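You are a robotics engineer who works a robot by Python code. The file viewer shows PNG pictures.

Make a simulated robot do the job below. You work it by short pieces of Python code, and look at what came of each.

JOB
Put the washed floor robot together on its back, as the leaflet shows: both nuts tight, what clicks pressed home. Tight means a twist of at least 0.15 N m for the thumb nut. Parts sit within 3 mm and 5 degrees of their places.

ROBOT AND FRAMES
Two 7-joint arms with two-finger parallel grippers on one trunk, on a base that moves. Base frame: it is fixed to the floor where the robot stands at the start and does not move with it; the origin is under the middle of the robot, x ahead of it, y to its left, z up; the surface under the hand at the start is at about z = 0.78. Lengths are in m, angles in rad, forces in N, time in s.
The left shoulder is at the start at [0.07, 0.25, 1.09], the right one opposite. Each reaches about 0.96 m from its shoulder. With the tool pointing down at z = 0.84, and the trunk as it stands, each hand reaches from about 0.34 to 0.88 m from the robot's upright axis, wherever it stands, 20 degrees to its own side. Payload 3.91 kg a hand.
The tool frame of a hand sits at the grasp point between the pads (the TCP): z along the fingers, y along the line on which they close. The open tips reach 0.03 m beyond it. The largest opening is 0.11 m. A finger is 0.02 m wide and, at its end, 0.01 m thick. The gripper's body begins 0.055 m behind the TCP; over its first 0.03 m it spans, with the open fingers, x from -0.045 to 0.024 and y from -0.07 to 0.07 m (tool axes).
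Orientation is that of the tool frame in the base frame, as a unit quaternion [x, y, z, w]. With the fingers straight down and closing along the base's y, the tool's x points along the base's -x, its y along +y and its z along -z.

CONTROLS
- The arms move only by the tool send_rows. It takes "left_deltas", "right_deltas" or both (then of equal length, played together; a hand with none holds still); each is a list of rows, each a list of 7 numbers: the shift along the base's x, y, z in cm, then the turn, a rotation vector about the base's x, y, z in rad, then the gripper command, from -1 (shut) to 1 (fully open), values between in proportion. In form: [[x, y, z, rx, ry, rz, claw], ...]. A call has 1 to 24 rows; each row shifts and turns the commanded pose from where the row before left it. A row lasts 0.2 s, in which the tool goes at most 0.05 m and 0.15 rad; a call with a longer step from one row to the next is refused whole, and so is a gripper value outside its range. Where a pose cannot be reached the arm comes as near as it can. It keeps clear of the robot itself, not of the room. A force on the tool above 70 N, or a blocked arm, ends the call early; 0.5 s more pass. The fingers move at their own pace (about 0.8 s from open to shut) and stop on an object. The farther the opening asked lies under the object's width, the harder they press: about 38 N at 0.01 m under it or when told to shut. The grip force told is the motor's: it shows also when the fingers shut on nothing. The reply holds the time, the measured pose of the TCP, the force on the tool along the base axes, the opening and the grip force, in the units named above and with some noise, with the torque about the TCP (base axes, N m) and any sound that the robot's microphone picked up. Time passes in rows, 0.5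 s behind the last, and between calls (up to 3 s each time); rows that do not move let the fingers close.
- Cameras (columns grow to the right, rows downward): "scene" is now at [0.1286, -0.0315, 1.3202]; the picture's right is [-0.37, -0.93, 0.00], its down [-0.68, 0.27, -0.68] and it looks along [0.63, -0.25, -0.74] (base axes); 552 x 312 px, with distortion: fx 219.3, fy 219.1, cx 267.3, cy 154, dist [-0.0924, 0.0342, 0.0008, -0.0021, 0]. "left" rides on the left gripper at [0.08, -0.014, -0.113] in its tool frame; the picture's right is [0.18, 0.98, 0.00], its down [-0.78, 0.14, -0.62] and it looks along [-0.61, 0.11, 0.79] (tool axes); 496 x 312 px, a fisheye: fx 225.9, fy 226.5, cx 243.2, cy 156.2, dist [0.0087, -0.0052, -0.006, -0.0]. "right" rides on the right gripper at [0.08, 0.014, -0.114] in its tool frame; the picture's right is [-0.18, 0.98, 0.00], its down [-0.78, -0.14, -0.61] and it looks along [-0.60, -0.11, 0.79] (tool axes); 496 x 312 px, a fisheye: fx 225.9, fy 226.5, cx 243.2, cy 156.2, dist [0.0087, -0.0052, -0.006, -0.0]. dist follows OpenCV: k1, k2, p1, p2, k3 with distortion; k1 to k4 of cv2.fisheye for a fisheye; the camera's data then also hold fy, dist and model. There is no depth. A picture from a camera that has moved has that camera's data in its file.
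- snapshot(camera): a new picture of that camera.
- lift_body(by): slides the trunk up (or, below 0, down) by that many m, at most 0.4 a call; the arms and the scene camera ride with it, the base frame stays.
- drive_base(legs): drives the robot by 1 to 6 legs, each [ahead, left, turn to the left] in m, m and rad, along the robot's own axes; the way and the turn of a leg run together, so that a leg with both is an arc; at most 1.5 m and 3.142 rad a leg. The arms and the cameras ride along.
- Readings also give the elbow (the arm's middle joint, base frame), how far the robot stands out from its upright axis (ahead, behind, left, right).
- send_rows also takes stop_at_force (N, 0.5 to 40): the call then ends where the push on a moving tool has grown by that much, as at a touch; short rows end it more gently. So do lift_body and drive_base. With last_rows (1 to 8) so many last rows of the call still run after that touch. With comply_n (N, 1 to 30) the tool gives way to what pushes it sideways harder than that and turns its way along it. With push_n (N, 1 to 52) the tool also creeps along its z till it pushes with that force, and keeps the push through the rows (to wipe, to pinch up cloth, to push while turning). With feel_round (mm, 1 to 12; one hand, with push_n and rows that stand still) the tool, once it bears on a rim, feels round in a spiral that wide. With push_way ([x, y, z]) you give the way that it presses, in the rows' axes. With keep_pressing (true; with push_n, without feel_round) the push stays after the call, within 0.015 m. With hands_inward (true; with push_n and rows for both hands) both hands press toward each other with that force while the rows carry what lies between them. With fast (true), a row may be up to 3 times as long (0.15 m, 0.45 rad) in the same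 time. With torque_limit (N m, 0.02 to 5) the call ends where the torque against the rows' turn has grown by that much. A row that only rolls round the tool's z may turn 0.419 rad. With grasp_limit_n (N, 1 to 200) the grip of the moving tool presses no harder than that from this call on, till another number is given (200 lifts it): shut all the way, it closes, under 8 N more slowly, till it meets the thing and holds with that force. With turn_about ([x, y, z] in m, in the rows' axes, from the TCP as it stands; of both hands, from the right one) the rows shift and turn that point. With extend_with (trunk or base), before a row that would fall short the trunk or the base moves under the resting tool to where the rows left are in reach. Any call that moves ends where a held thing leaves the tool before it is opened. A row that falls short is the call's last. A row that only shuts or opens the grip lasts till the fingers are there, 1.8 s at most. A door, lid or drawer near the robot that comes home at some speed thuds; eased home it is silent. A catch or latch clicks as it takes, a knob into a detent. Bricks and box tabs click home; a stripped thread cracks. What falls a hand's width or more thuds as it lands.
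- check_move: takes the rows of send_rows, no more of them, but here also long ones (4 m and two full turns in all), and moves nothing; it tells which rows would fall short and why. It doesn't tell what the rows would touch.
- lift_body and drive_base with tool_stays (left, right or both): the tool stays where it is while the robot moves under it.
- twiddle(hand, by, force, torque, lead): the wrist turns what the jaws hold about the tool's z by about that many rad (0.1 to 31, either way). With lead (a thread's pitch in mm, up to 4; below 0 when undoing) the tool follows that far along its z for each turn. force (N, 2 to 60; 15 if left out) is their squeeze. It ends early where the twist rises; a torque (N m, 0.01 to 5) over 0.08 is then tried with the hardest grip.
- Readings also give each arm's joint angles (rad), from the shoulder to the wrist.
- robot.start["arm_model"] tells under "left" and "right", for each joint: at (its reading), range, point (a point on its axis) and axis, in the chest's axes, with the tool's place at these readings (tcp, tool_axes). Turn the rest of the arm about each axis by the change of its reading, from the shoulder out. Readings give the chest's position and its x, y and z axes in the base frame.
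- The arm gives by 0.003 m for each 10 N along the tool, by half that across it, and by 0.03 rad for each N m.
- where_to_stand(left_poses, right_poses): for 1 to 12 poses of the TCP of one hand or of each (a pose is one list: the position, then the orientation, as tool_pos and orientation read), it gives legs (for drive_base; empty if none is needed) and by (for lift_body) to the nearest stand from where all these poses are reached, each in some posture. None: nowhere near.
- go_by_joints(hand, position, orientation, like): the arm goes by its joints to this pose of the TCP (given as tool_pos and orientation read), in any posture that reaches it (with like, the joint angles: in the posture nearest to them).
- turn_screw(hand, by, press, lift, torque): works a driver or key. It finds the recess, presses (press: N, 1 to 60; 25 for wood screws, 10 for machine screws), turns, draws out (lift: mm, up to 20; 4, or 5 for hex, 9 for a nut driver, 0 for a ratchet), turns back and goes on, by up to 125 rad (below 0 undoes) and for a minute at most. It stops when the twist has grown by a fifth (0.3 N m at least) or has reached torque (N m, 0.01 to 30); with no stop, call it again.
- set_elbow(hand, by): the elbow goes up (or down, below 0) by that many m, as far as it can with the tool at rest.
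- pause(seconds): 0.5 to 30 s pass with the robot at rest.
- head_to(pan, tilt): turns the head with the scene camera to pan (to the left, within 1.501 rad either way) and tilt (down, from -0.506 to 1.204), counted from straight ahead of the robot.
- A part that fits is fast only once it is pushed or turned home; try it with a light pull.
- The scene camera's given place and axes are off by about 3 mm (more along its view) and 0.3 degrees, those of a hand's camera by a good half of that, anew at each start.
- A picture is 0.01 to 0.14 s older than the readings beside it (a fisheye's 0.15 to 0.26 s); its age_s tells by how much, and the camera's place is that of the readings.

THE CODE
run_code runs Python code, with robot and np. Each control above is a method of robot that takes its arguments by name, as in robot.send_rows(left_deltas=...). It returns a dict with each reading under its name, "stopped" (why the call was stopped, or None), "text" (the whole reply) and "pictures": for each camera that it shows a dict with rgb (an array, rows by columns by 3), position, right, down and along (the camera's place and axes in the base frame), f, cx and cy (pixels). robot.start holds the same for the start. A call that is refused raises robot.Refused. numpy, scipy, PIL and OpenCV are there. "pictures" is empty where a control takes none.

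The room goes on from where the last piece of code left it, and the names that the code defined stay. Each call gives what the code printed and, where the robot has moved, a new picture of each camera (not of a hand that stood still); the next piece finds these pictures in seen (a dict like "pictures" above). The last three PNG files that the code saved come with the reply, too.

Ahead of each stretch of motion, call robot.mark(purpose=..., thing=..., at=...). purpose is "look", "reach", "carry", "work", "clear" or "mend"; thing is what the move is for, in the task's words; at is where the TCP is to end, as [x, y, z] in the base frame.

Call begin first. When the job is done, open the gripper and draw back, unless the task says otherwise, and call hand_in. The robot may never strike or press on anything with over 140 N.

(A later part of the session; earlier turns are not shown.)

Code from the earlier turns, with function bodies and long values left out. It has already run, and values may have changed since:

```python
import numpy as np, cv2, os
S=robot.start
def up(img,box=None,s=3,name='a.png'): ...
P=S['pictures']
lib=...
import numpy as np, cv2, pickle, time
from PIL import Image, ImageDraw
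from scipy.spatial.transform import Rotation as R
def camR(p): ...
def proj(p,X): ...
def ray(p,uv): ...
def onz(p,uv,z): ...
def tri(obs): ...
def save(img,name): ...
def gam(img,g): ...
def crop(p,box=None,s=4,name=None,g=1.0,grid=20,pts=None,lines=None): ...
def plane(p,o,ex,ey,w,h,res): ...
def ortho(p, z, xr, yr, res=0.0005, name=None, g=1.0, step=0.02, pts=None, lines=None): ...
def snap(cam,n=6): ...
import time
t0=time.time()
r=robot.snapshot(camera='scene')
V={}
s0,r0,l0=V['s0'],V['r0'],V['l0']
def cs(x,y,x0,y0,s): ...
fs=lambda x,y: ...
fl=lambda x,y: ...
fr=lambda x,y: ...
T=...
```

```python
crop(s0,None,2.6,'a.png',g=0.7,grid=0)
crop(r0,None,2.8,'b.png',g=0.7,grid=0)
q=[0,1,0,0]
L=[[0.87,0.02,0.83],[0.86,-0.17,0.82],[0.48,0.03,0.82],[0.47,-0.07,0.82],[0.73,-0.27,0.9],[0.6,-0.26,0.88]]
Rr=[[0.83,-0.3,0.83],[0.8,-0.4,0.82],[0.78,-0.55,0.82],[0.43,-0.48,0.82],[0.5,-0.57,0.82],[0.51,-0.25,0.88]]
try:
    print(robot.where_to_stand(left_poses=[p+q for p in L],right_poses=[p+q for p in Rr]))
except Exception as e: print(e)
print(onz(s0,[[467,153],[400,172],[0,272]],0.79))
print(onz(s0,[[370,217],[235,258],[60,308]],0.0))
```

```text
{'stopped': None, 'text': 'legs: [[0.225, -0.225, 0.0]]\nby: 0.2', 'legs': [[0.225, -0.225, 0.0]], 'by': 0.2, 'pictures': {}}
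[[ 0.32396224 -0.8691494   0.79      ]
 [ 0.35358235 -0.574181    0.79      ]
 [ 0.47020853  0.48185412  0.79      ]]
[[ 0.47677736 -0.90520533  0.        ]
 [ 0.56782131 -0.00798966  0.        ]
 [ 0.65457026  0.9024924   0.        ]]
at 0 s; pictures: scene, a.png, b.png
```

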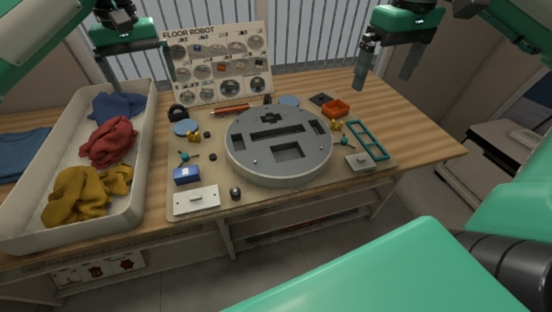

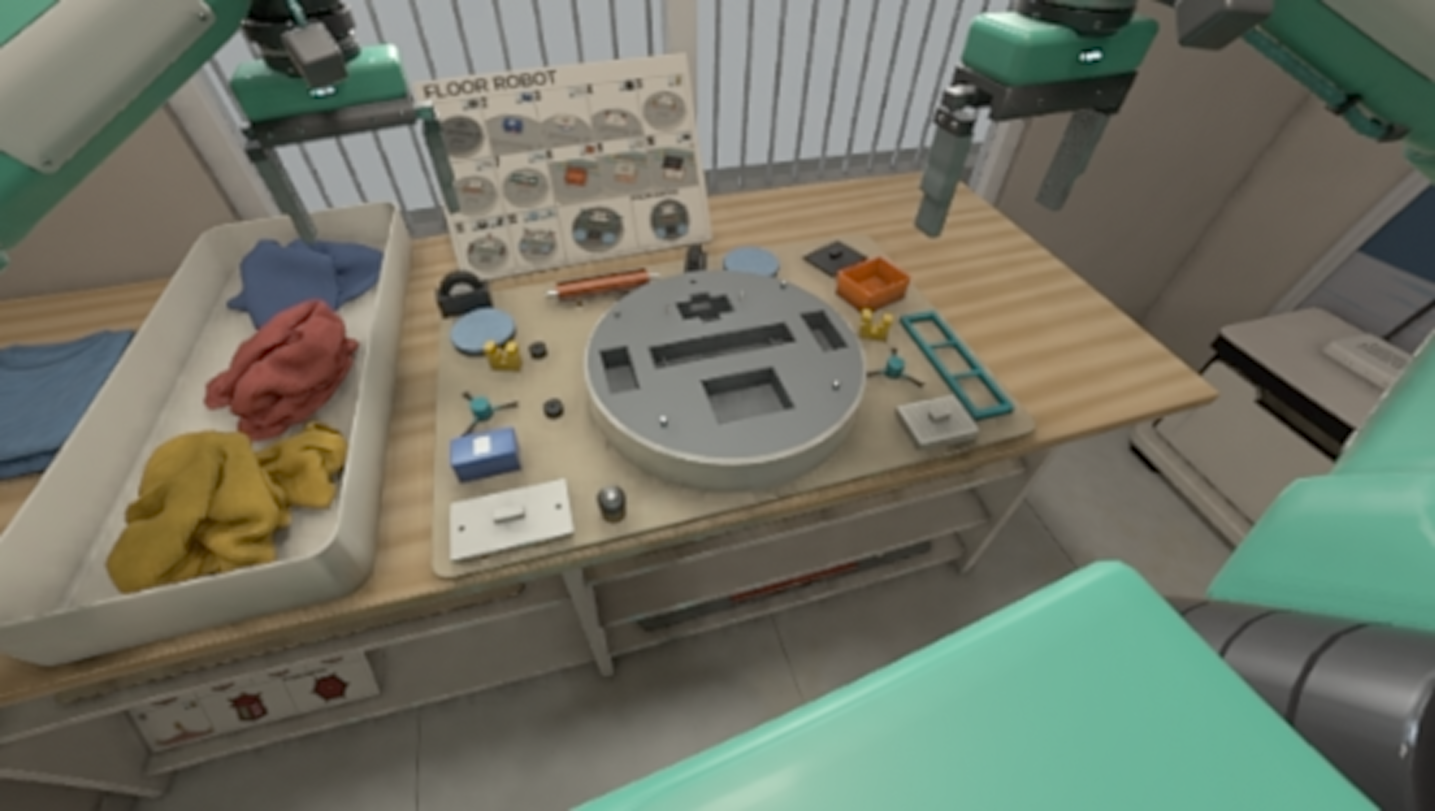

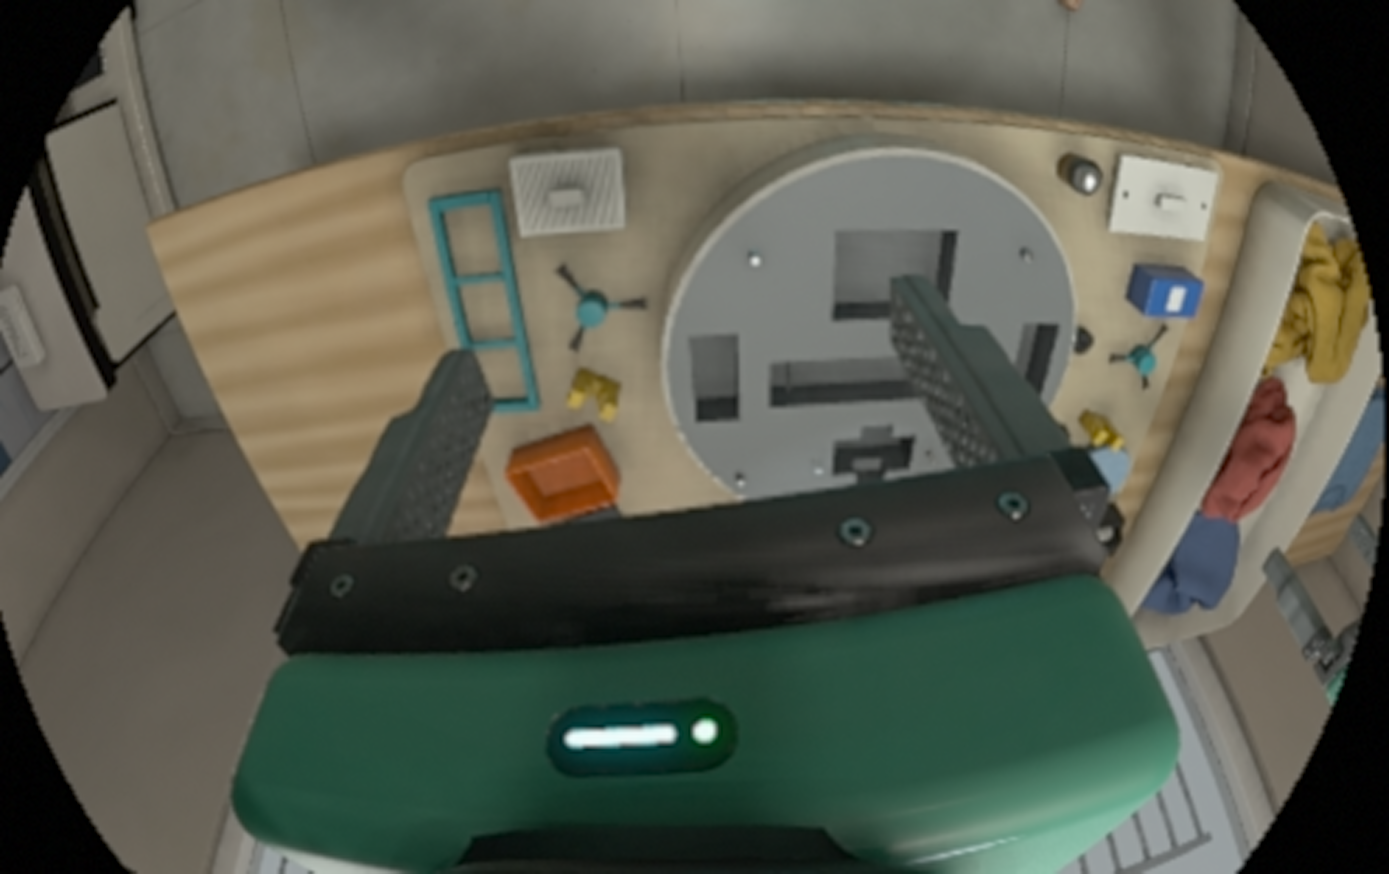

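```python
lib2=r'''
from scipy.optimize import least_squares
AM=robot.start['arm_model']
def fk(hand,q):
    m=AM[hand]; Rm=np.eye(3); t=np.zeros(3); pts=[]
    for i in range(7):
        a=np.array(m['axis'][i]); a=a/np.linalg.norm(a); p=np.array(m['point'][i])
        pts.append(Rm@p+t)
        Ri=R.from_rotvec(a*(q[i]-m['at'][i])).as_matrix()
        t=Rm@(p-Ri@p)+t; Rm=Rm@Ri
    return Rm@np.array(m['tcp'])+t, Rm@np.array(m['tool_axes']).T, np.array(pts)
def Rdown(yaw_deg,tilt_deg=0):
    # yaw 0: tool x = -x base. tilt>0 swings the fingers away from the camera side
    return R.from_euler('z',yaw_deg,degrees=True)*R.from_euler('y',-tilt_deg,degrees=True)*R.from_quat([0,1,0,0])
def ik(hand,pos,Rt,chest,head=0.0,q0=None):
    m=AM[hand]; lo,hi=np.array(m['range']).T
    Rc=R.from_euler('z',head).as_matrix()
    p=Rc.T@(np.array(pos)-chest); Rd=Rc.T@Rt.as_matrix()
    if q0 is None: q0=np.array(m['at'])
    mid=(lo+hi)/2; half=(hi-lo)/2
    def f(q):
        a,b,_=fk(hand,q)
        return np.r_[(a-p)*100,R.from_matrix(b@Rd.T).as_rotvec()*30,0.15*((q-mid)/half)**3]
    s=least_squares(f,np.clip(q0,lo+1e-3,hi-1e-3),bounds=(lo,hi))
    q=s.x
    return q,np.linalg.norm(s.fun[:6]),np.min(np.minimum(q-lo,hi-q))
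'''
open('lib2.py','w').write(lib2); exec(lib2)
np.set_printoptions(precision=4,suppress=True,linewidth=170)
tests=[('left',[0.87,0.02,0.83],-90),('left',[0.86,-0.17,0.82],-90),('left',[0.57,0.04,0.82],-95),('left',[0.485,0.03,0.82],-95),('left',[0.485,0.03,0.95],-95),('left',[0.47,-0.07,0.82],0),('left',[0.675,-0.265,0.87],-95),('left',[0.675,-0.265,0.98],-95),('left',[0.675,-0.265,0.87],85),('left',[0.57,0.04,0.82],85),
('right',[0.83,-0.3,0.83],0),('right',[0.78,-0.55,0.82],90),('right',[0.43,-0.48,0.82],85),('right',[0.43,-0.48,0.95],85),('right',[0.5,-0.57,0.82],0),('right',[0.51,-0.25,0.88],85),('right',[0.51,-0.25,0.98],85),('right',[0.6,-0.26,0.88],90)]
for ch in [(0.12,-0.225,1.09),(0.12,-0.225,1.2),(0.10,-0.225,1.25),(0.14,-0.225,1.28)]:
    print(ch)
    for h,p,y in tests:
        q,e,mg=ik(h,p,Rdown(y),np.array(ch),-0.1)
        print('  ',h,p,y,np.round(q,2),round(e,2),round(mg,2))
```

```text
(0.12, -0.225, 1.09)
   left [0.87, 0.02, 0.83] -90 [ 1.48  0.66 -1.6   1.18  1.54 -1.47 -0.96] 0.0 0.54
   left [0.86, -0.17, 0.82] -90 [ 1.47  0.34 -1.62  1.08  1.53 -1.46 -0.72] 0.0 0.55
   left [0.57, 0.04, 0.82] -95 [ 1.34  1.21 -1.56  2.25  1.38 -1.46 -0.5 ] 0.0 0.26
   left [0.485, 0.03, 0.82] -95 [ 1.24  1.28 -1.53  2.49  1.3  -1.48 -0.34] 0.0 0.02
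   left [0.485, 0.03, 0.95] -95 [ 1.79  1.29 -1.61  2.51  1.74 -1.62 -0.34] 0.0 0.0
   left [0.47, -0.07, 0.82] 0 [ 1.44  0.92 -1.75  2.49  1.3  -1.47  1.69] 0.0 0.02
   left [0.675, -0.265, 0.87] -95 [ 1.63  0.34 -1.73  1.68  1.62 -1.43 -0.23] 0.0 0.58
   left [0.675, -0.265, 0.98] -95 [ 1.85  0.34 -1.72  1.66  1.83 -1.49 -0.27] 0.0 0.51
   left [0.675, -0.265, 0.87] 85 [ 1.67  0.33 -1.78  1.68  1.65 -1.39  2.91] 0.0 0.09
   left [0.57, 0.04, 0.82] 85 [ 1.26  1.21 -1.47  2.25  1.37 -1.49  2.63] 0.0 0.26
   right [0.83, -0.3, 0.83] 0 [ 1.53  0.11 -1.71  0.99 -1.52  1.42 -2.36] 0.0 0.51
   right [0.78, -0.55, 0.82] 90 [ 1.99  0.47 -2.57  1.84 -1.99  0.66 -3.  ] 17.11 0.0
   right [0.43, -0.48, 0.82] 85 [ 2.14  0.69 -2.57  2.51 -1.83  0.89 -3.  ] 1.26 0.0
   right [0.43, -0.48, 0.95] 85 [ 1.21  0.83 -0.95  2.51 -1.4   2.01 -3.  ] 3.68 0.0
   right [0.5, -0.57, 0.82] 0 [ 1.37  1.22 -1.61  2.28 -1.77  1.44 -2.17] 0.0 0.24
   right [0.51, -0.25, 0.88] 85 [ 1.72  0.29 -1.77  2.1  -1.52  1.36 -2.93] 0.0 0.07
   right [0.51, -0.25, 0.98] 85 [ 1.83  0.31 -1.59  2.08 -1.33  1.5  -2.97] 0.0 0.03
   right [0.6, -0.26, 0.88] 90 [ 1.77  0.27 -1.85  1.98 -1.57  1.31 -3.  ] 5.36 0.0
(0.12, -0.225, 1.2)
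   left [0.87, 0.02, 0.83] -90 [ 1.26  0.61 -1.48  1.07  1.39 -1.37 -1.  ] 0.0 0.64
   left [0.86, -0.17, 0.82] -90 [ 1.27  0.28 -1.52  0.96  1.35 -1.38 -0.78] 0.0 0.63
   left [0.57, 0.04, 0.82] -95 [ 0.98  1.14 -1.46  2.14  1.13 -1.35 -0.53] 0.0 0.38
   left [0.485, 0.03, 0.82] -95 [ 0.83  1.21 -1.43  2.35  0.99 -1.37 -0.37] 0.0 0.16
   left [0.485, 0.03, 0.95] -95 [ 1.33  1.29 -1.55  2.5   1.36 -1.5  -0.34] 0.0 0.01
   left [0.47, -0.07, 0.82] 0 [ 1.03  0.9  -1.66  2.35  0.97 -1.46  1.6 ] 0.0 0.16
   left [0.675, -0.265, 0.87] -95 [ 1.4   0.33 -1.71  1.61  1.4  -1.39 -0.24] 0.0 0.62
   left [0.675, -0.265, 0.98] -95 [ 1.63  0.34 -1.73  1.68  1.62 -1.43 -0.23] 0.0 0.58
   left [0.675, -0.265, 0.87] 85 [ 1.26  0.34 -1.53  1.61  1.28 -1.52  2.86] 0.0 0.14
   left [0.57, 0.04, 0.82] 85 [ 0.73  1.11 -1.16  2.14  1.09 -1.46  2.56] 0.0 0.38
   right [0.83, -0.3, 0.83] 0 [ 1.35  0.06 -1.69  0.87 -1.65  1.33 -2.42] 0.0 0.46
   right [0.78, -0.55, 0.82] 90 [ 1.78  0.45 -2.57  1.69 -2.11  0.58 -3.  ] 15.07 0.0
   right [0.43, -0.48, 0.82] 85 [ 1.73  0.76 -2.48  2.36 -2.12  0.95 -3.  ] 0.0 0.0
   right [0.43, -0.48, 0.95] 85 [ 2.2   0.64 -2.57  2.51 -1.75  0.87 -3.  ] 2.07 0.0
   right [0.5, -0.57, 0.82] 0 [ 1.09  1.15 -1.6   2.16 -2.    1.3  -2.18] 0.0 0.36
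   right [0.51, -0.25, 0.88] 85 [ 1.59  0.24 -1.96  2.04 -1.74  1.22 -2.9 ] 0.0 0.1
   right [0.51, -0.25, 0.98] 85 [ 1.71  0.28 -1.79  2.1  -1.54  1.35 -2.93] 0.0 0.07
   right [0.6, -0.26, 0.88] 90 [ 1.89  0.07 -2.29  1.91 -1.57  0.82 -3.  ] 3.87 0.0
(0.1, -0.225, 1.25)
   left [0.87, 0.02, 0.83] -90 [ 1.17  0.5  -1.39  0.86  1.32 -1.33 -1.12] 0.0 0.68
   left [0.86, -0.17, 0.82] -90 [ 1.18  0.17 -1.42  0.71  1.26 -1.34 -0.92] 0.0 0.58
   left [0.57, 0.04, 0.82] -95 [ 0.88  1.07 -1.42  2.    1.07 -1.3  -0.58] 0.0 0.51
   left [0.485, 0.03, 0.82] -95 [ 0.73  1.14 -1.4   2.22  0.93 -1.32 -0.43] 0.0 0.3
   left [0.485, 0.03, 0.95] -95 [ 1.16  1.24 -1.52  2.41  1.23 -1.45 -0.38] 0.0 0.1
   left [0.47, -0.07, 0.82] 0 [ 0.89  0.88 -1.59  2.22  0.89 -1.41  1.5 ] 0.0 0.29
   left [0.675, -0.265, 0.87] -95 [ 1.28  0.3  -1.67  1.49  1.31 -1.37 -0.33] 0.0 0.64
   left [0.675, -0.265, 0.98] -95 [ 1.52  0.33 -1.72  1.59  1.52 -1.41 -0.28] 0.0 0.6
   left [0.675, -0.265, 0.87] 85 [ 1.11  0.3  -1.43  1.49  1.13 -1.54  2.75] 0.0 0.25
   left [0.57, 0.04, 0.82] 85 [ 0.58  1.02 -1.06  2.    1.   -1.44  2.47] 0.0 0.51
   right [0.83, -0.3, 0.83] 0 [ 1.26 -0.05 -1.65  0.59 -1.69  1.28 -2.57] 0.0 0.35
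   right [0.78, -0.55, 0.82] 90 [ 1.67  0.42 -2.57  1.56 -2.16  0.51 -3.  ] 15.11 0.0
   right [0.43, -0.48, 0.82] 85 [ 1.63  0.7  -2.49  2.23 -2.17  0.88 -3.  ] 0.0 0.0
   right [0.43, -0.48, 0.95] 85 [ 2.05  0.67 -2.57  2.44 -1.89  0.87 -3.  ] 1.23 0.0
   right [0.5, -0.57, 0.82] 0 [ 1.03  1.08 -1.63  2.03 -2.05  1.22 -2.2 ] 0.0 0.49
   right [0.51, -0.25, 0.88] 85 [ 1.51  0.22 -2.02  1.93 -1.8   1.16 -2.95] 0.0 0.05
   right [0.51, -0.25, 0.98] 85 [ 1.64  0.27 -1.87  2.03 -1.63  1.29 -2.97] 0.0 0.03
   right [0.6, -0.26, 0.88] 90 [ 1.86 -0.03 -2.44  1.81 -1.57  0.66 -3.  ] 4.15 0.0
(0.14, -0.225, 1.28)
   left [0.87, 0.02, 0.83] -90 [ 1.1   0.58 -1.4   1.03  1.28 -1.29 -1.02] 0.0 0.71
   left [0.86, -0.17, 0.82] -90 [ 1.12  0.25 -1.45  0.9   1.22 -1.31 -0.8 ] 0.0 0.66
   left [0.57, 0.04, 0.82] -95 [ 0.73  1.09 -1.37  2.05  0.96 -1.27 -0.54] 0.0 0.46
   left [0.485, 0.03, 0.82] -95 [ 0.55  1.14 -1.35  2.24  0.79 -1.29 -0.39] 0.0 0.27
   left [0.485, 0.03, 0.95] -95 [ 0.96  1.27 -1.46  2.48  1.08 -1.43 -0.32] 0.0 0.04
   left [0.47, -0.07, 0.82] 0 [ 0.72  0.88 -1.56  2.24  0.75 -1.43  1.53] 0.0 0.27
   left [0.675, -0.265, 0.87] -95 [ 1.21  0.32 -1.68  1.58  1.22 -1.36 -0.24] 0.0 0.64
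   left [0.675, -0.265, 0.98] -95 [ 1.47  0.34 -1.73  1.7   1.45 -1.39 -0.18] 0.0 0.62
   left [0.675, -0.265, 0.87] 85 [ 0.94  0.3  -1.31  1.58  0.97 -1.61  2.77] 0.0 0.23
   left [0.57, 0.04, 0.82] 85 [ 0.31  0.98 -0.85  2.05  0.86 -1.47  2.44] 0.0 0.46
   right [0.83, -0.3, 0.83] 0 [ 1.22  0.05 -1.7   0.82 -1.73  1.24 -2.42] 0.0 0.45
   right [0.78, -0.55, 0.82] 90 [ 1.63  0.45 -2.57  1.59 -2.18  0.53 -3.  ] 13.26 0.0
   right [0.43, -0.48, 0.82] 85 [ 1.4   0.81 -2.36  2.25 -2.33  1.   -3.  ] 0.0 0.0
   right [0.43, -0.48, 0.95] 85 [ 1.86  0.81 -2.48  2.49 -2.04  1.   -3.  ] 0.0 0.0
   right [0.5, -0.57, 0.82] 0 [ 0.9   1.11 -1.6   2.07 -2.16  1.18 -2.16] 0.0 0.44
   right [0.51, -0.25, 0.88] 85 [ 1.46  0.2  -2.08  1.99 -1.91  1.14 -2.83] 0.0 0.17
   right [0.51, -0.25, 0.98] 85 [ 1.62  0.24 -1.94  2.11 -1.72  1.24 -2.84] 0.0 0.16
   right [0.6, -0.26, 0.88] 90 [ 1.82 -0.06 -2.47  1.82 -1.57  0.63 -3.  ] 1.89 0.0
at 0 s; pictures: none, as the robot has not moved
```

```python
for uv in [(225,311),(330,262),(420,218)]:
    d=ray(s0,uv); print(uv,d,np.degrees(np.arctan2(-d[2],d[0])))
LOG=[]
def brief(r,hand=None):
    ks=['t','stopped']
    for h in ([hand] if hand else ['left','right']):
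        ks+=[h+'_'+k for k in ['tool_pos','orientation','wrist_force','torque','gripper_width','finger_force','joint angles']]
    print({k:r.get(k) for k in ks})
robot.mark(purpose='reach',thing='stand in front of the floor robot and its leaflet',at=[0.76,-0.235,1.215])
r=robot.drive_base(legs=[[0.122,-0.222,-0.1]]); print(r['text'])
r=robot.lift_body(by=0.12); print(r['text'])
robot.mark(purpose='look',thing='floor robot and its parts',at=r['left_tool_pos'])
r=robot.head_to(pan=0.0,tilt=0.92); print(r['text'])
last=r
```

```text
(225, 311) [ 0.153   0.1087 -0.9822] 81.14545028421489
(330, 262) [ 0.1487 -0.3341 -0.9307] 80.92386085077537
(420, 218) [ 0.1146 -0.6644 -0.7386] 81.18217933469198
t: 1.9
left_tool_pos: [0.7551, -0.2344, 1.0951]
left_orientation: [0.051, 0.999, 0.001, 0.0]
left_wrist_force: [-0.2, 0.5, 0.0]
left_torque: [-0.04, 0.0, -0.01]
left_gripper_width: 0.11
left_finger_force: 0.1
left_joint angles: [1.649, 0.272, -1.154, 1.323, 1.536, -2.014, 1.061]
left_elbow: [0.5995, 0.0664, 1.131]
right_tool_pos: [0.4686, -0.6451, 1.1378]
right_orientation: [0.051, 0.999, -0.001, -0.001]
right_wrist_force: [-0.1, 0.7, 0.0]
right_torque: [0.01, 0.02, -0.01]
right_gripper_width: 0.11
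right_finger_force: 0.0
right_joint angles: [2.147, 1.292, -1.506, 2.086, -1.098, 2.012, -2.236]
right_elbow: [0.2233, -0.8716, 1.1621]
trunk travel left (down, up): [-0.525, 0.415]
robot x, y, heading: [0.1094, -0.2279, -0.104]
stands out: [0.698, 0.29, 0.425, 0.703]
chest position: [0.1128, -0.2265, 1.0892]
chest axes: [[0.9948, -0.1022, -0.003], [0.1022, 0.9948, -0.0006], [0.0031, 0.0003, 1.0]]
head pan, tilt: [-0.382, 0.822]
t: 4.0
left_tool_pos: [0.7565, -0.2366, 1.2141]
left_orientation: [0.051, 0.999, 0.002, -0.001]
left_wrist_force: [0.8, -0.5, 0.9]
left_torque: [0.05, 0.0, 0.0]
left_gripper_width: 0.11
left_finger_force: 0.0
left_joint angles: [1.653, 0.271, -1.155, 1.319, 1.538, -2.014, 1.059]
left_elbow: [0.6005, 0.0664, 1.2478]
right_tool_pos: [0.4693, -0.6473, 1.2553]
right_orientation: [0.05, 0.999, 0.001, 0.0]
right_wrist_force: [-0.8, -1.1, 0.7]
right_torque: [-0.01, 0.01, -0.01]
right_gripper_width: 0.11
right_finger_force: 0.1
right_joint angles: [2.152, 1.293, -1.513, 2.082, -1.096, 2.012, -2.239]
right_elbow: [0.2207, -0.8713, 1.2806]
trunk travel left (down, up): [-0.645, 0.295]
robot x, y, heading: [0.1094, -0.2278, -0.104]
stands out: [0.7, 0.29, 0.422, 0.705]
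chest position: [0.1149, -0.2283, 1.2084]
chest axes: [[0.9948, -0.1022, -0.004], [0.1022, 0.9948, 0.0013], [0.0038, -0.0017, 1.0]]
head pan, tilt: [-0.382, 0.822]
t: 5.3
left_tool_pos: [0.7558, -0.2374, 1.2134]
left_orientation: [0.051, 0.999, 0.002, 0.0]
left_wrist_force: [0.1, -0.8, -0.3]
left_torque: [-0.02, 0.0, -0.02]
left_gripper_width: 0.11
left_finger_force: 0.1
left_joint angles: [1.653, 0.271, -1.155, 1.321, 1.538, -2.014, 1.059]
left_elbow: [0.6005, 0.0664, 1.2478]
right_tool_pos: [0.47, -0.6484, 1.2553]
right_orientation: [0.05, 0.999, 0.001, 0.0]
right_wrist_force: [-0.6, 0.0, -0.1]
right_torque: [-0.01, 0.01, -0.02]
right_gripper_width: 0.11
right_finger_force: 0.0
right_joint angles: [2.154, 1.293, -1.511, 2.082, -1.096, 2.014, -2.238]
right_elbow: [0.2207, -0.8713, 1.2806]
trunk travel left (down, up): [-0.645, 0.295]
robot x, y, heading: [0.1095, -0.2278, -0.104]
stands out: [0.699, 0.29, 0.422, 0.705]
chest position: [0.1146, -0.2284, 1.2084]
chest axes: [[0.9948, -0.1022, -0.0037], [0.1022, 0.9948, 0.0014], [0.0035, -0.0017, 1.0]]
head pan, tilt: [0.0, 0.92]
at 5 s; pictures: scene, right, left
```

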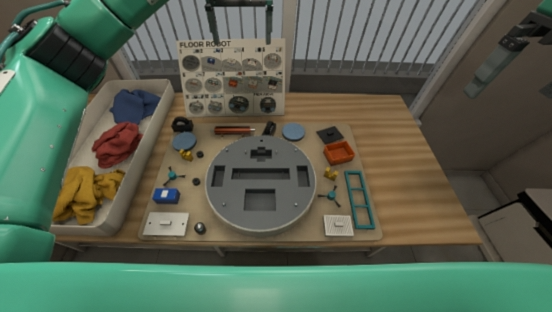

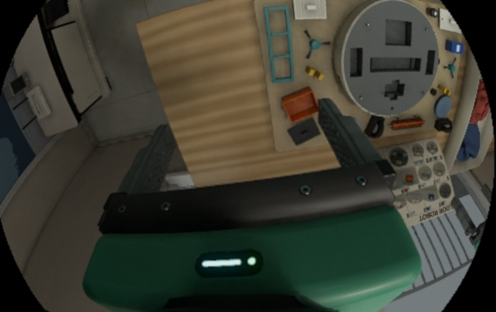

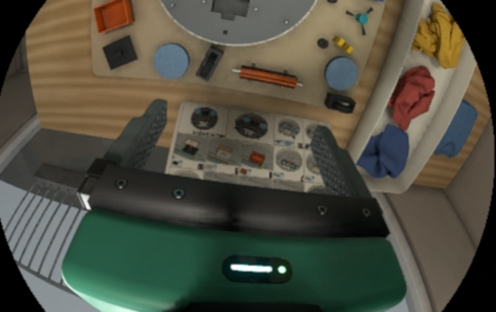

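```python
lib3=r'''
def keep(name,cam,n=6):
    p=snap(cam,n); p['cam']=cam
    if cam!='scene':
        p['tool_pos']=np.array(last[cam+'_tool_pos']); p['tool_q']=np.array(last[cam+'_orientation']); p['width']=last[cam+'_gripper_width']
    V[name]=p
    pickle.dump(p,open('view_%s.pkl'%name,'wb'))
    return p
'''
open('lib3.py','w').write(lib3); exec(lib3)
for k,c in [('s0','scene'),('r0','right'),('l0','left')]:
    V[k]['cam']=c
    if c!='scene': V[k]['tool_pos']=np.array(S[c+'_tool_pos']); V[k]['tool_q']=np.array(S[c+'_orientation'])
s1=keep('s1','scene',10); l1=keep('l1','left',8); r1=keep('r1','right',8)
BR=np.array([0.9141,-0.3773,0.7945]);TR=np.array([1.0686,-0.3949,1.0486]);BL=np.array([0.9421,0.0277,0.8003])
ex=np.array([-0.1,-0.995,0]); u=(TR-BR); u-=ex*(u@ex); u/=np.linalg.norm(u); nrm=np.cross(ex,u); print(u,nrm)
O=BR-ex*0.43+u*0.31
def leaf(p,name,res=0.0003,g=0.85,box=(0,0,0.44,0.33)):
    save(gam(plane(p,O+ex*box[0]-u*box[1],ex,-u,box[2]-box[0],box[3]-box[1],res),g),name)
leaf(l1,'a.png')
crop(s1,(130,100,400,250),5,'b.png',g=0.8)
crop(l1,(80,0,400,130),4,'c.png',g=0.8)
for k in ['l0','l1','r0','r1']:
    p=V[k]; Rt=R.from_quat(p['tool_q']).as_matrix()
    print(k,Rt.T@(p['position']-p['tool_pos']),Rt.T@p['along'],Rt.T@p['right'])
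```

```text
[ 0.5193 -0.0522  0.853 ] [-0.8487  0.0853  0.522 ]
l0 [ 0.0791 -0.0141 -0.1126] [-0.6045  0.1093  0.7891] [0.1797 0.9836 0.0014]
l1 [ 0.0782 -0.0147 -0.1135] [-0.6043  0.1085  0.7893] [0.1778 0.9841 0.001 ]
r0 [ 0.0805  0.0152 -0.1131] [-0.6042 -0.1086  0.7894] [-0.1777  0.9841 -0.0007]
r1 [ 0.0812  0.0153 -0.1156] [-0.6042 -0.1104  0.7891] [-0.1799  0.9837 -0.0002]
at 5 s; pictures: a.png, b.png, c.png
```

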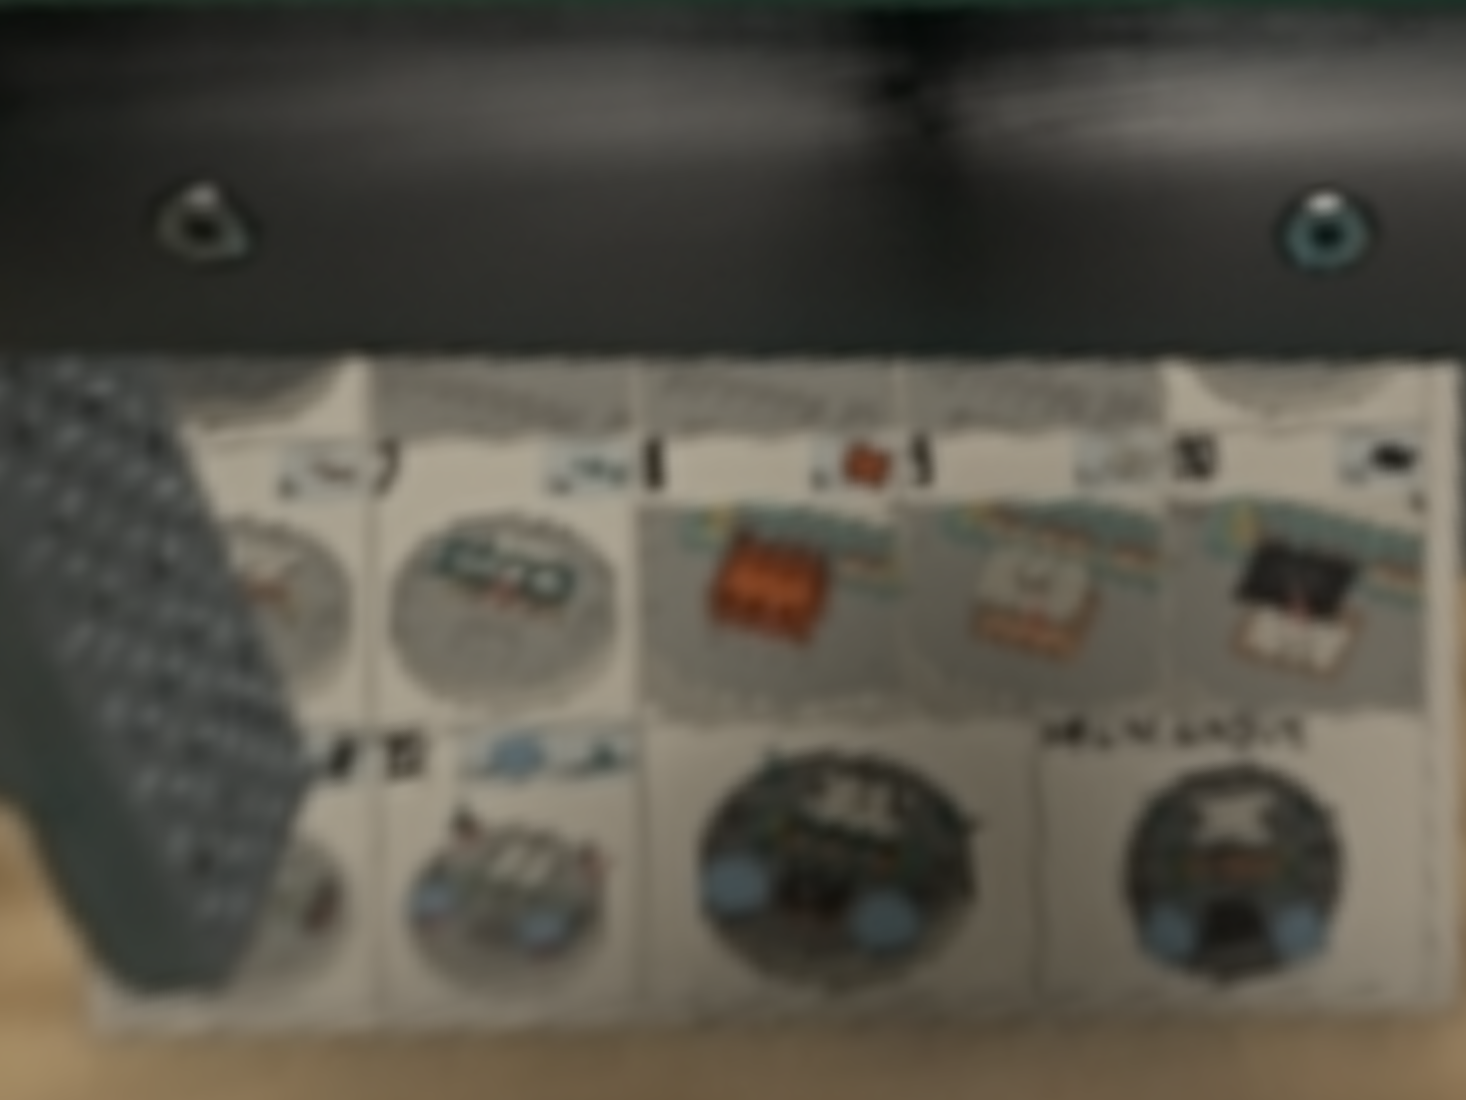

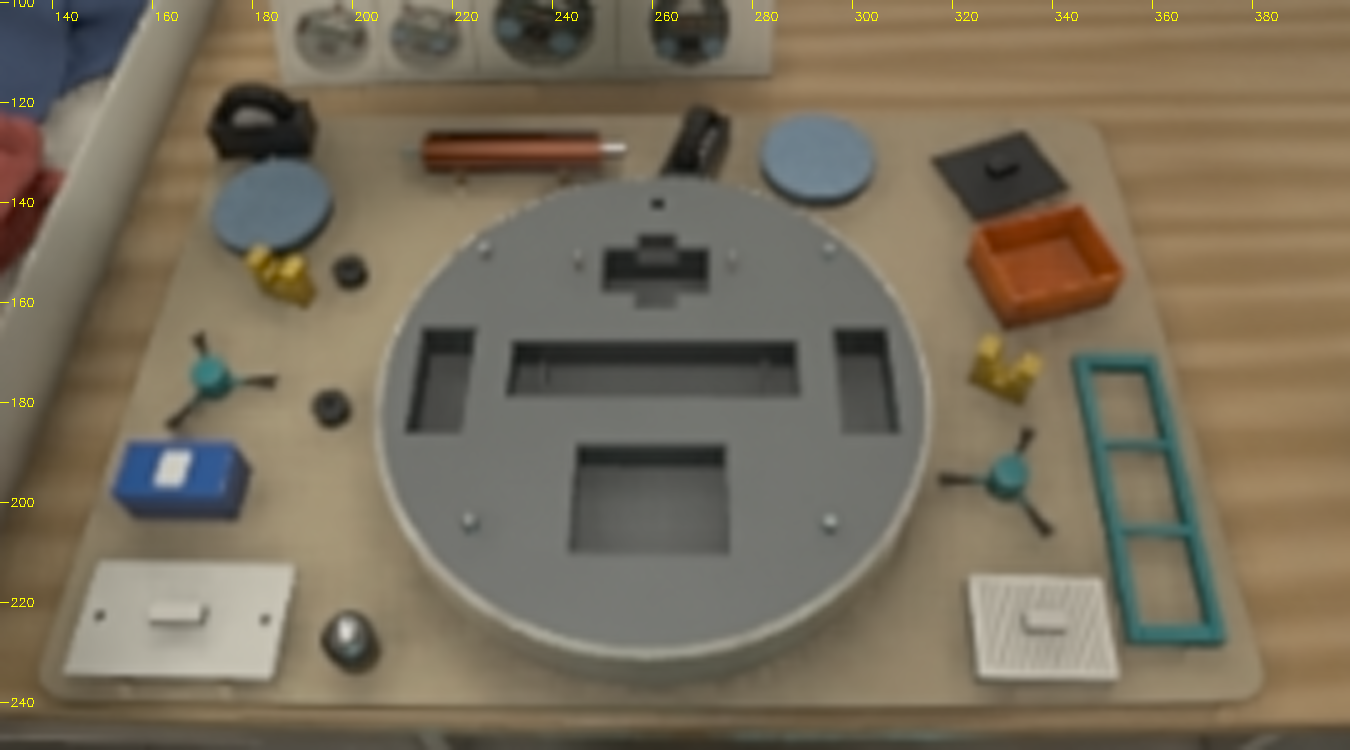

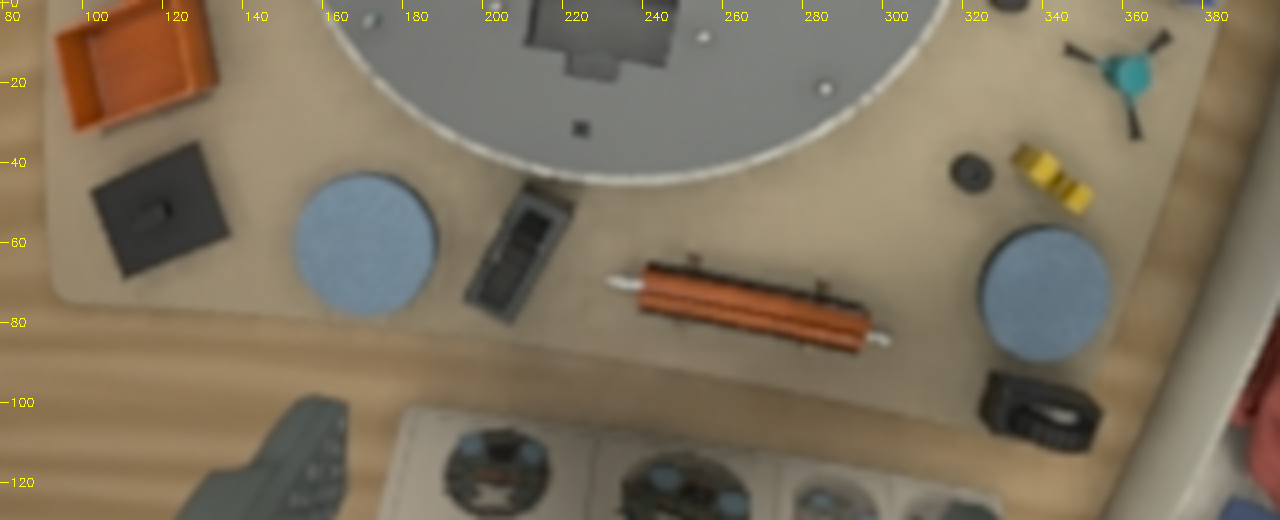

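```python
for i in range(4):
    p=robot.snapshot(camera='left')['pictures']['left']; print(p['position'],p['along'],p['right'])
for i in range(2):
    p=robot.snapshot(camera='right')['pictures']['right']; print(p['position'],p['along'],p['right'])
print({k:v for k,v in seen['left'].items() if k!='rgb'})
lib4=r'''
from scipy.spatial.transform import Slerp
GR={'left':1.0,'right':1.0}
def g_of(w): return float(np.clip(w/0.055-1,-1,1))
def plan(p0,R0,g0,wps,v=0.04,w=0.13,blend=0.04,nmin=2,ease=True):
    # wps: list of (pos,Rot or None,grip or None). Smooth path, rows of at most v m and w rad
    Ps=[np.array(p0,float)];Rs=[R0];Gs=[g0]
    for p,Rr,g in wps:
        Ps.append(np.array(p,float) if p is not None else Ps[-1]);Rs.append(Rr if Rr is not None else Rs[-1]);Gs.append(g if g is not None else Gs[-1])
    # dense samples
    X=[np.r_[Ps[0],0,0,0,Gs[0],0]]
    for i in range(1,len(Ps)):
        dr=(Rs[i]*Rs[i-1].inv()).as_rotvec(); dp=Ps[i]-Ps[i-1]
        c=max(np.linalg.norm(dp)/v,np.linalg.norm(dr)/w,1e-3)
        n=max(int(np.ceil(c*20)),1)
        for k in range(1,n+1):
            f=k/n; X.append(np.r_[Ps[i-1]+dp*f,0,0,0,Gs[i-1]+(Gs[i]-Gs[i-1])*f,i-1+f])
    X=np.array(X)
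    m=int(blend/v*20)
    if m>1 and len(Ps)>2:
        Y=X.copy(); N=len(X)
        for k in range(N):
            h=min(m,k,N-1-k); Y[k]=X[k-h:k+h+1].mean(0)
        X=Y
    sl=Slerp(np.arange(len(Rs)),R.concatenate(Rs)); RR=sl(np.clip(X[:,7],0,len(Rs)-1))
    dc=np.maximum(np.linalg.norm(np.diff(X[:,:3],axis=0),axis=1)/v,(RR[1:]*RR[:-1].inv()).magnitude()/w)+1e-9
    C=np.r_[0,np.cumsum(dc)]; tot=C[-1]
    n=max(nmin,int(np.ceil(tot+(1.6 if ease else 0))))
    vel=np.ones(n)
    if ease and n>=4: vel[0]=.45;vel[-1]=.3;vel[-2]=.7;vel[1]=.95
    elif ease and n==3: vel[:]=[.8,1,.5]
    s=np.cumsum(vel)/vel.sum()*tot
    Xi=np.stack([np.interp(s,C,X[:,j]) for j in range(8)],1); Ri=sl(np.clip(Xi[:,7],0,len(Rs)-1))
    rows=[];pp=Ps[0];rp=R0
    for k in range(n):
        rows.append([*((Xi[k,:3]-pp)*100),*(Ri[k]*rp.inv()).as_rotvec(),float(np.clip(Xi[k,6],-1,1))]); pp=Xi[k,:3]; rp=Ri[k]
    return [[float(x) for x in r] for r in rows]
def pose(hand): return np.array(last[hand+'_tool_pos']),R.from_quat(last[hand+'_orientation'])
def yawof(Rt):
    m=Rt.as_matrix(); return np.degrees(np.arctan2(-m[1,0],-m[0,0]))
def show(r,hand):
    Rt=R.from_quat(r[hand+'_orientation']); z=Rt.as_matrix()[:,2]
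    snd=[l for l in r['text'].split('\n') if not any(l.startswith(k) for k in ['t:','left_','right_','trunk','robot x','stands','chest','head'])]
    print('t',r['t'],hand,'pos',r[hand+'_tool_pos'],'yaw %.1f'%yawof(Rt),'z',np.round(z[:2],3),'F',r[hand+'_wrist_force'],'T',r[hand+'_torque'],'w',r[hand+'_gripper_width'],'gf',r[hand+'_finger_force'],'stopped',r['stopped'],snd)
def send(hand,rows,**kw):
    global last
    r=robot.send_rows(**{hand+'_deltas':rows},**kw); last=r; GR[hand]=rows[-1][6]; LOG.append((hand,rows,kw,r['text'])); show(r,hand); return r
'''
open('lib4.py','w').write(lib4); exec(lib4)
CAMP={'left':np.array([0.08,-0.014,-0.113]),'right':np.array([0.08,0.014,-0.114])}
C1=(BR+BL)/2+0.175*u
Rv=Rdown(-5.8,37); cam=C1+0.235*nrm
tcp=cam-Rv.apply(CAMP['left']); print(cam,tcp,(tcp+Rv.apply([0,0,0.03])-BR)@nrm)
p0,R0=pose('left')
rows=plan(p0,R0,1,[(tcp,Rv,1)]); print(np.array(rows))
print(robot.check_move(left_deltas=rows)['text'])
```

```text
[ 0.6765 -0.2445  1.3269] [ 0.6124  0.0495 -0.789 ] [-0.0767  0.9971  0.003 ]
[ 0.6765 -0.2445  1.3269] [ 0.6124  0.0495 -0.789 ] [-0.0767  0.9971  0.003 ]
[ 0.6765 -0.2445  1.3269] [ 0.6124  0.0495 -0.789 ] [-0.0767  0.9971  0.003 ]
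[ 0.6765 -0.2445  1.3269] [ 0.6124  0.0495 -0.789 ] [-0.0767  0.9971  0.003 ]
[ 0.3907 -0.6253  1.3709] [ 0.5902 -0.1686 -0.7894] [0.2772 0.9608 0.0021]
[ 0.3907 -0.6253  1.3709] [ 0.5902 -0.1686 -0.7894] [0.2772 0.9608 0.0021]
{'position': array([ 0.6765, -0.2445,  1.3269]), 'right': array([-0.0767,  0.9971,  0.003 ]), 'down': array([0.7869, 0.0588, 0.6143]), 'along': array([ 0.6124,  0.0495, -0.789 ]), 'f': 225.9, 'cx': 243.2, 'cy': 156.2, 'fy': 226.5, 'dist': array([ 0.0087, -0.0052, -0.006 , -0.    ]), 'model': 'fisheye', 'age_s': 0.204}
[ 0.8195 -0.1639  1.0693] [ 0.9522 -0.1633  1.0272] 0.0795116193846827
[[ 1.1941  0.4507 -1.1321 -0.0042 -0.0391 -0.      1.    ]
 [ 2.521   0.9514 -2.39   -0.0089 -0.0825 -0.0001  1.    ]
 [ 2.6536  1.0015 -2.5158 -0.0094 -0.0868 -0.0001  1.    ]
 [ 2.6536  1.0015 -2.5158 -0.0094 -0.0868 -0.0001  1.    ]
 [ 2.6536  1.0015 -2.5158 -0.0094 -0.0868 -0.0001  1.    ]
 [ 2.6536  1.0015 -2.5158 -0.0094 -0.0868 -0.0001  1.    ]
 [ 2.6536  1.0015 -2.5158 -0.0094 -0.0868 -0.0001  1.    ]
 [ 1.8576  0.701  -1.7611 -0.0066 -0.0608 -0.0001  1.    ]
 [ 0.7961  0.3004 -0.7547 -0.0028 -0.026  -0.      1.    ]]
every row is in reach
at 5 s; pictures: scene
```

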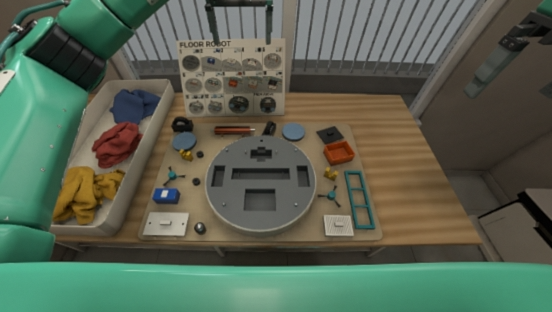

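```python
def camat(hand,tcp,Rt):
    b=V['l0'] if hand=='left' else V['r0']; R0_=R.from_quat(b['tool_q'])
    p=dict(b); D=Rt*R0_.inv()
    p['position']=np.array(tcp)+Rt.apply(CAMP[hand])
    for k in ['right','down','along']: p[k]=D.apply(b[k])
    return p
def panel_lines(p):
    Ls=[]
    for a in np.linspace(0.03,0.427,6): Ls.append(proj(p,[O+ex*a-u*b for b in np.linspace(0.045,0.305,12)]))
    for b in [0.045,0.13,0.217,0.305]: Ls.append(proj(p,[O+ex*a-u*b for a in np.linspace(0.03,0.427,12)]))
    return Ls
ims=[]
for tilt,d,h in [(55,0.22,0.19),(32,0.22,0.14)]:
    Rv=Rdown(-5.8,tilt); cam=(BR+BL)/2+h*u+d*nrm; tcp=cam-Rv.apply(CAMP['left']); print(tcp,(tcp+Rv.apply([0,0,0.03])-BR)@nrm)
    ims.append(crop(l1,None,1.5,lines=panel_lines(camat('left',tcp,Rv)),grid=0))
save(np.hstack(ims),'a.png')
```

```text
[ 0.9792 -0.166   1.075 ] 0.07923216586460001
[ 0.9426 -0.1623  0.9782] 0.06321885102847867
at 5 s; pictures: a.png
```

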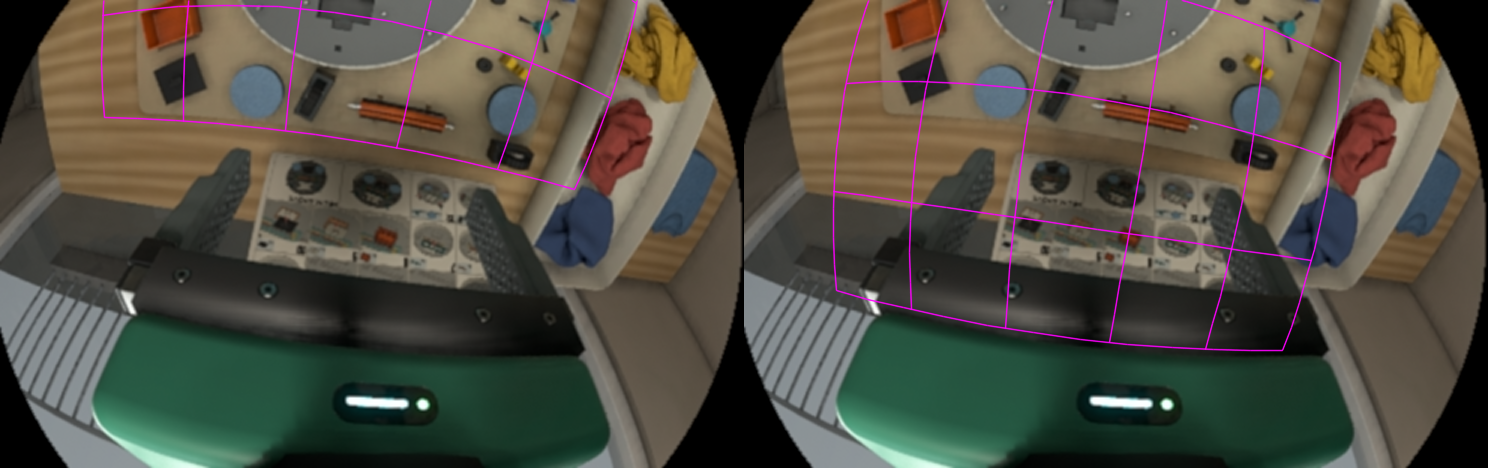

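```python
Rv=Rdown(-5.8,49); cam=(BR+BL)/2+0.19*u+0.225*nrm; tcp=cam-Rv.apply(CAMP['left'])
p0,R0=pose('left'); rows=plan(p0,R0,1,[(tcp,Rv,1)])
print(robot.check_move(left_deltas=rows)['text'])
robot.mark(purpose='look',thing='leaflet',at=tcp.tolist())
send('left',rows)
l2=keep('l2','left',8)
leaf(l2,'a.png',0.0003,box=(0.02,0.0,0.44,0.23))
p=l2; Rt=R.from_quat(p['tool_q']).as_matrix(); print(tcp,Rt.T@(p['position']-p['tool_pos']),Rt.T@p['along'],Rt.T@p['right'])
```

```text
every row is in reach
t 8.1 left pos [0.9721, -0.1652, 1.0663] yaw -6.0 z [ 0.752 -0.077] F [0.4, -0.2, -0.3] T [-0.03, 0.02, 0.0] w 0.11 gf 0.0 stopped None ["left joints allow a turn about the tool's z of: [4.363, -2.967]"]
[ 0.9743 -0.1655  1.0631] [ 0.0805 -0.0137 -0.1137] [-0.6048  0.1098  0.7888] [ 0.177   0.9842 -0.0013]
at 8 s; pictures: scene, left, a.png
```

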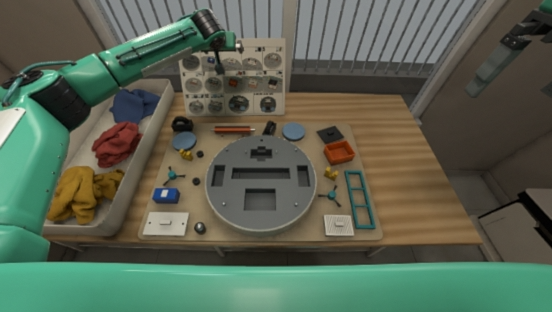

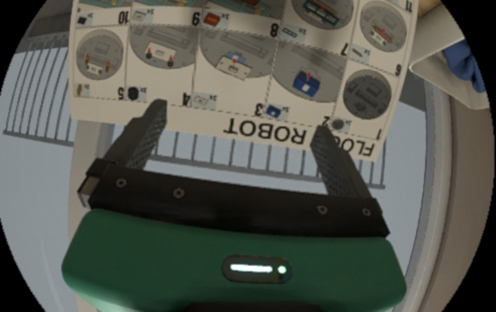

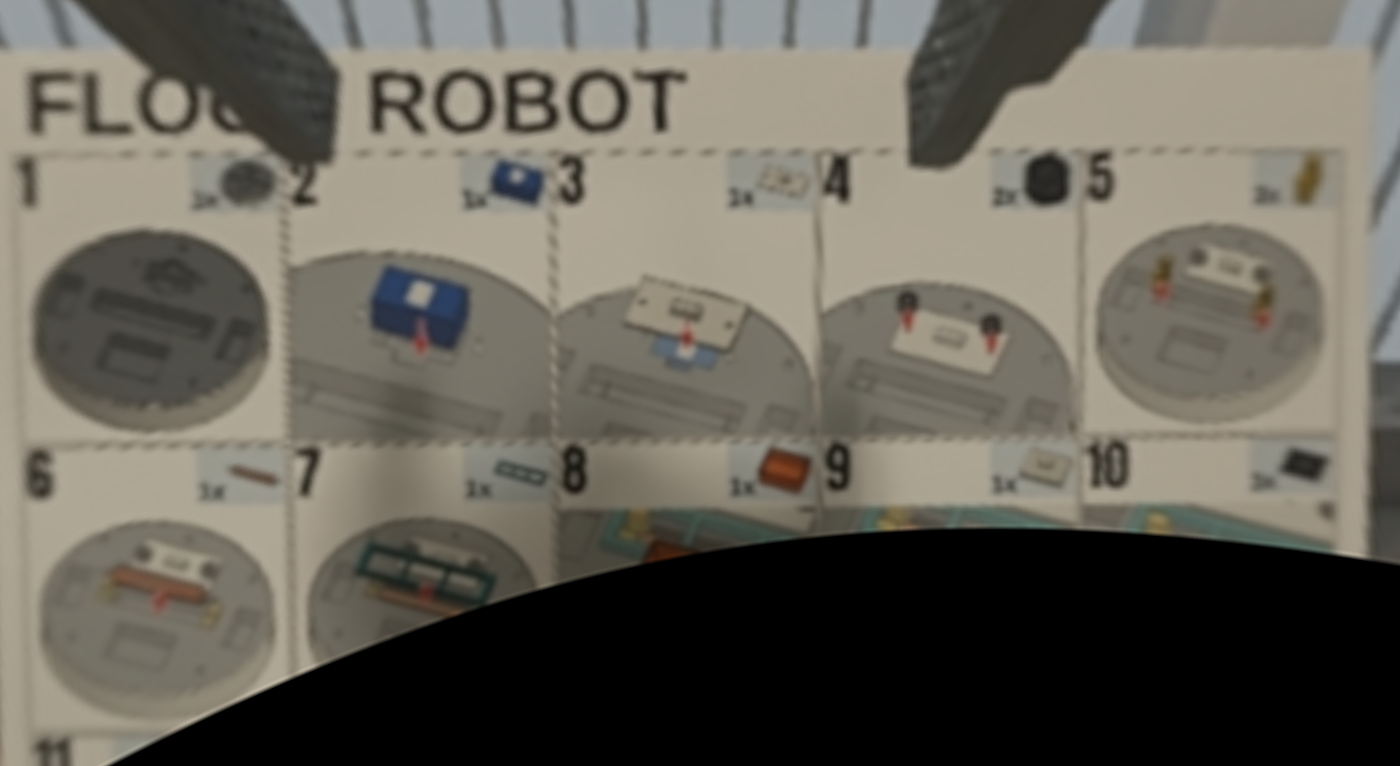

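```python
Rv=Rdown(-5.8,24); cam=(BR+BL)/2+0.135*u+0.215*nrm; tcp=cam-Rv.apply(CAMP['left'])
print(tcp,(tcp+Rv.apply([0,0,0.03])-BR)@nrm,(tcp+Rv.apply([-0.045,0,-0.055])-BR)@nrm)
p0,R0=pose('left'); rows=plan(p0,R0,1,[(tcp,Rv,1)])
print(robot.check_move(left_deltas=rows)['text'])
robot.mark(purpose='look',thing='leaflet',at=tcp.tolist())
send('left',rows)
l3=keep('l3','left',8)
leaf(l3,'a.png',0.0003,box=(0.02,0.11,0.44,0.32))
leaf(l3,'b.png',0.00017,box=(0.18,0.2,0.43,0.32),g=0.7)
leaf(l3,'c.png',0.00015,box=(0.02,0.2,0.2,0.32),g=0.7)
p=l3; Rt=R.from_quat(p['tool_q']).as_matrix(); print(tcp,Rt.T@(p['position']-p['tool_pos']),Rt.T@p['along'],Rt.T@p['right'])
```

```text
[ 0.9356 -0.1616  0.9541] 0.05874247841393897 0.10325006795118166
every row is in reach
t 9.4 left pos [0.9356, -0.1617, 0.9535] yaw -5.8 z [ 0.403 -0.042] F [0.6, 0.7, -0.1] T [-0.02, -0.02, 0.03] w 0.11 gf 0.1 stopped None ["left joints allow a turn about the tool's z of: [3.84, -2.967]"]
[ 0.9356 -0.1616  0.9541] [ 0.0791 -0.0139 -0.1136] [-0.605   0.1095  0.7887] [ 0.1771  0.9842 -0.0009]
at 9 s; pictures: scene, left, a.png, b.png, c.png
```

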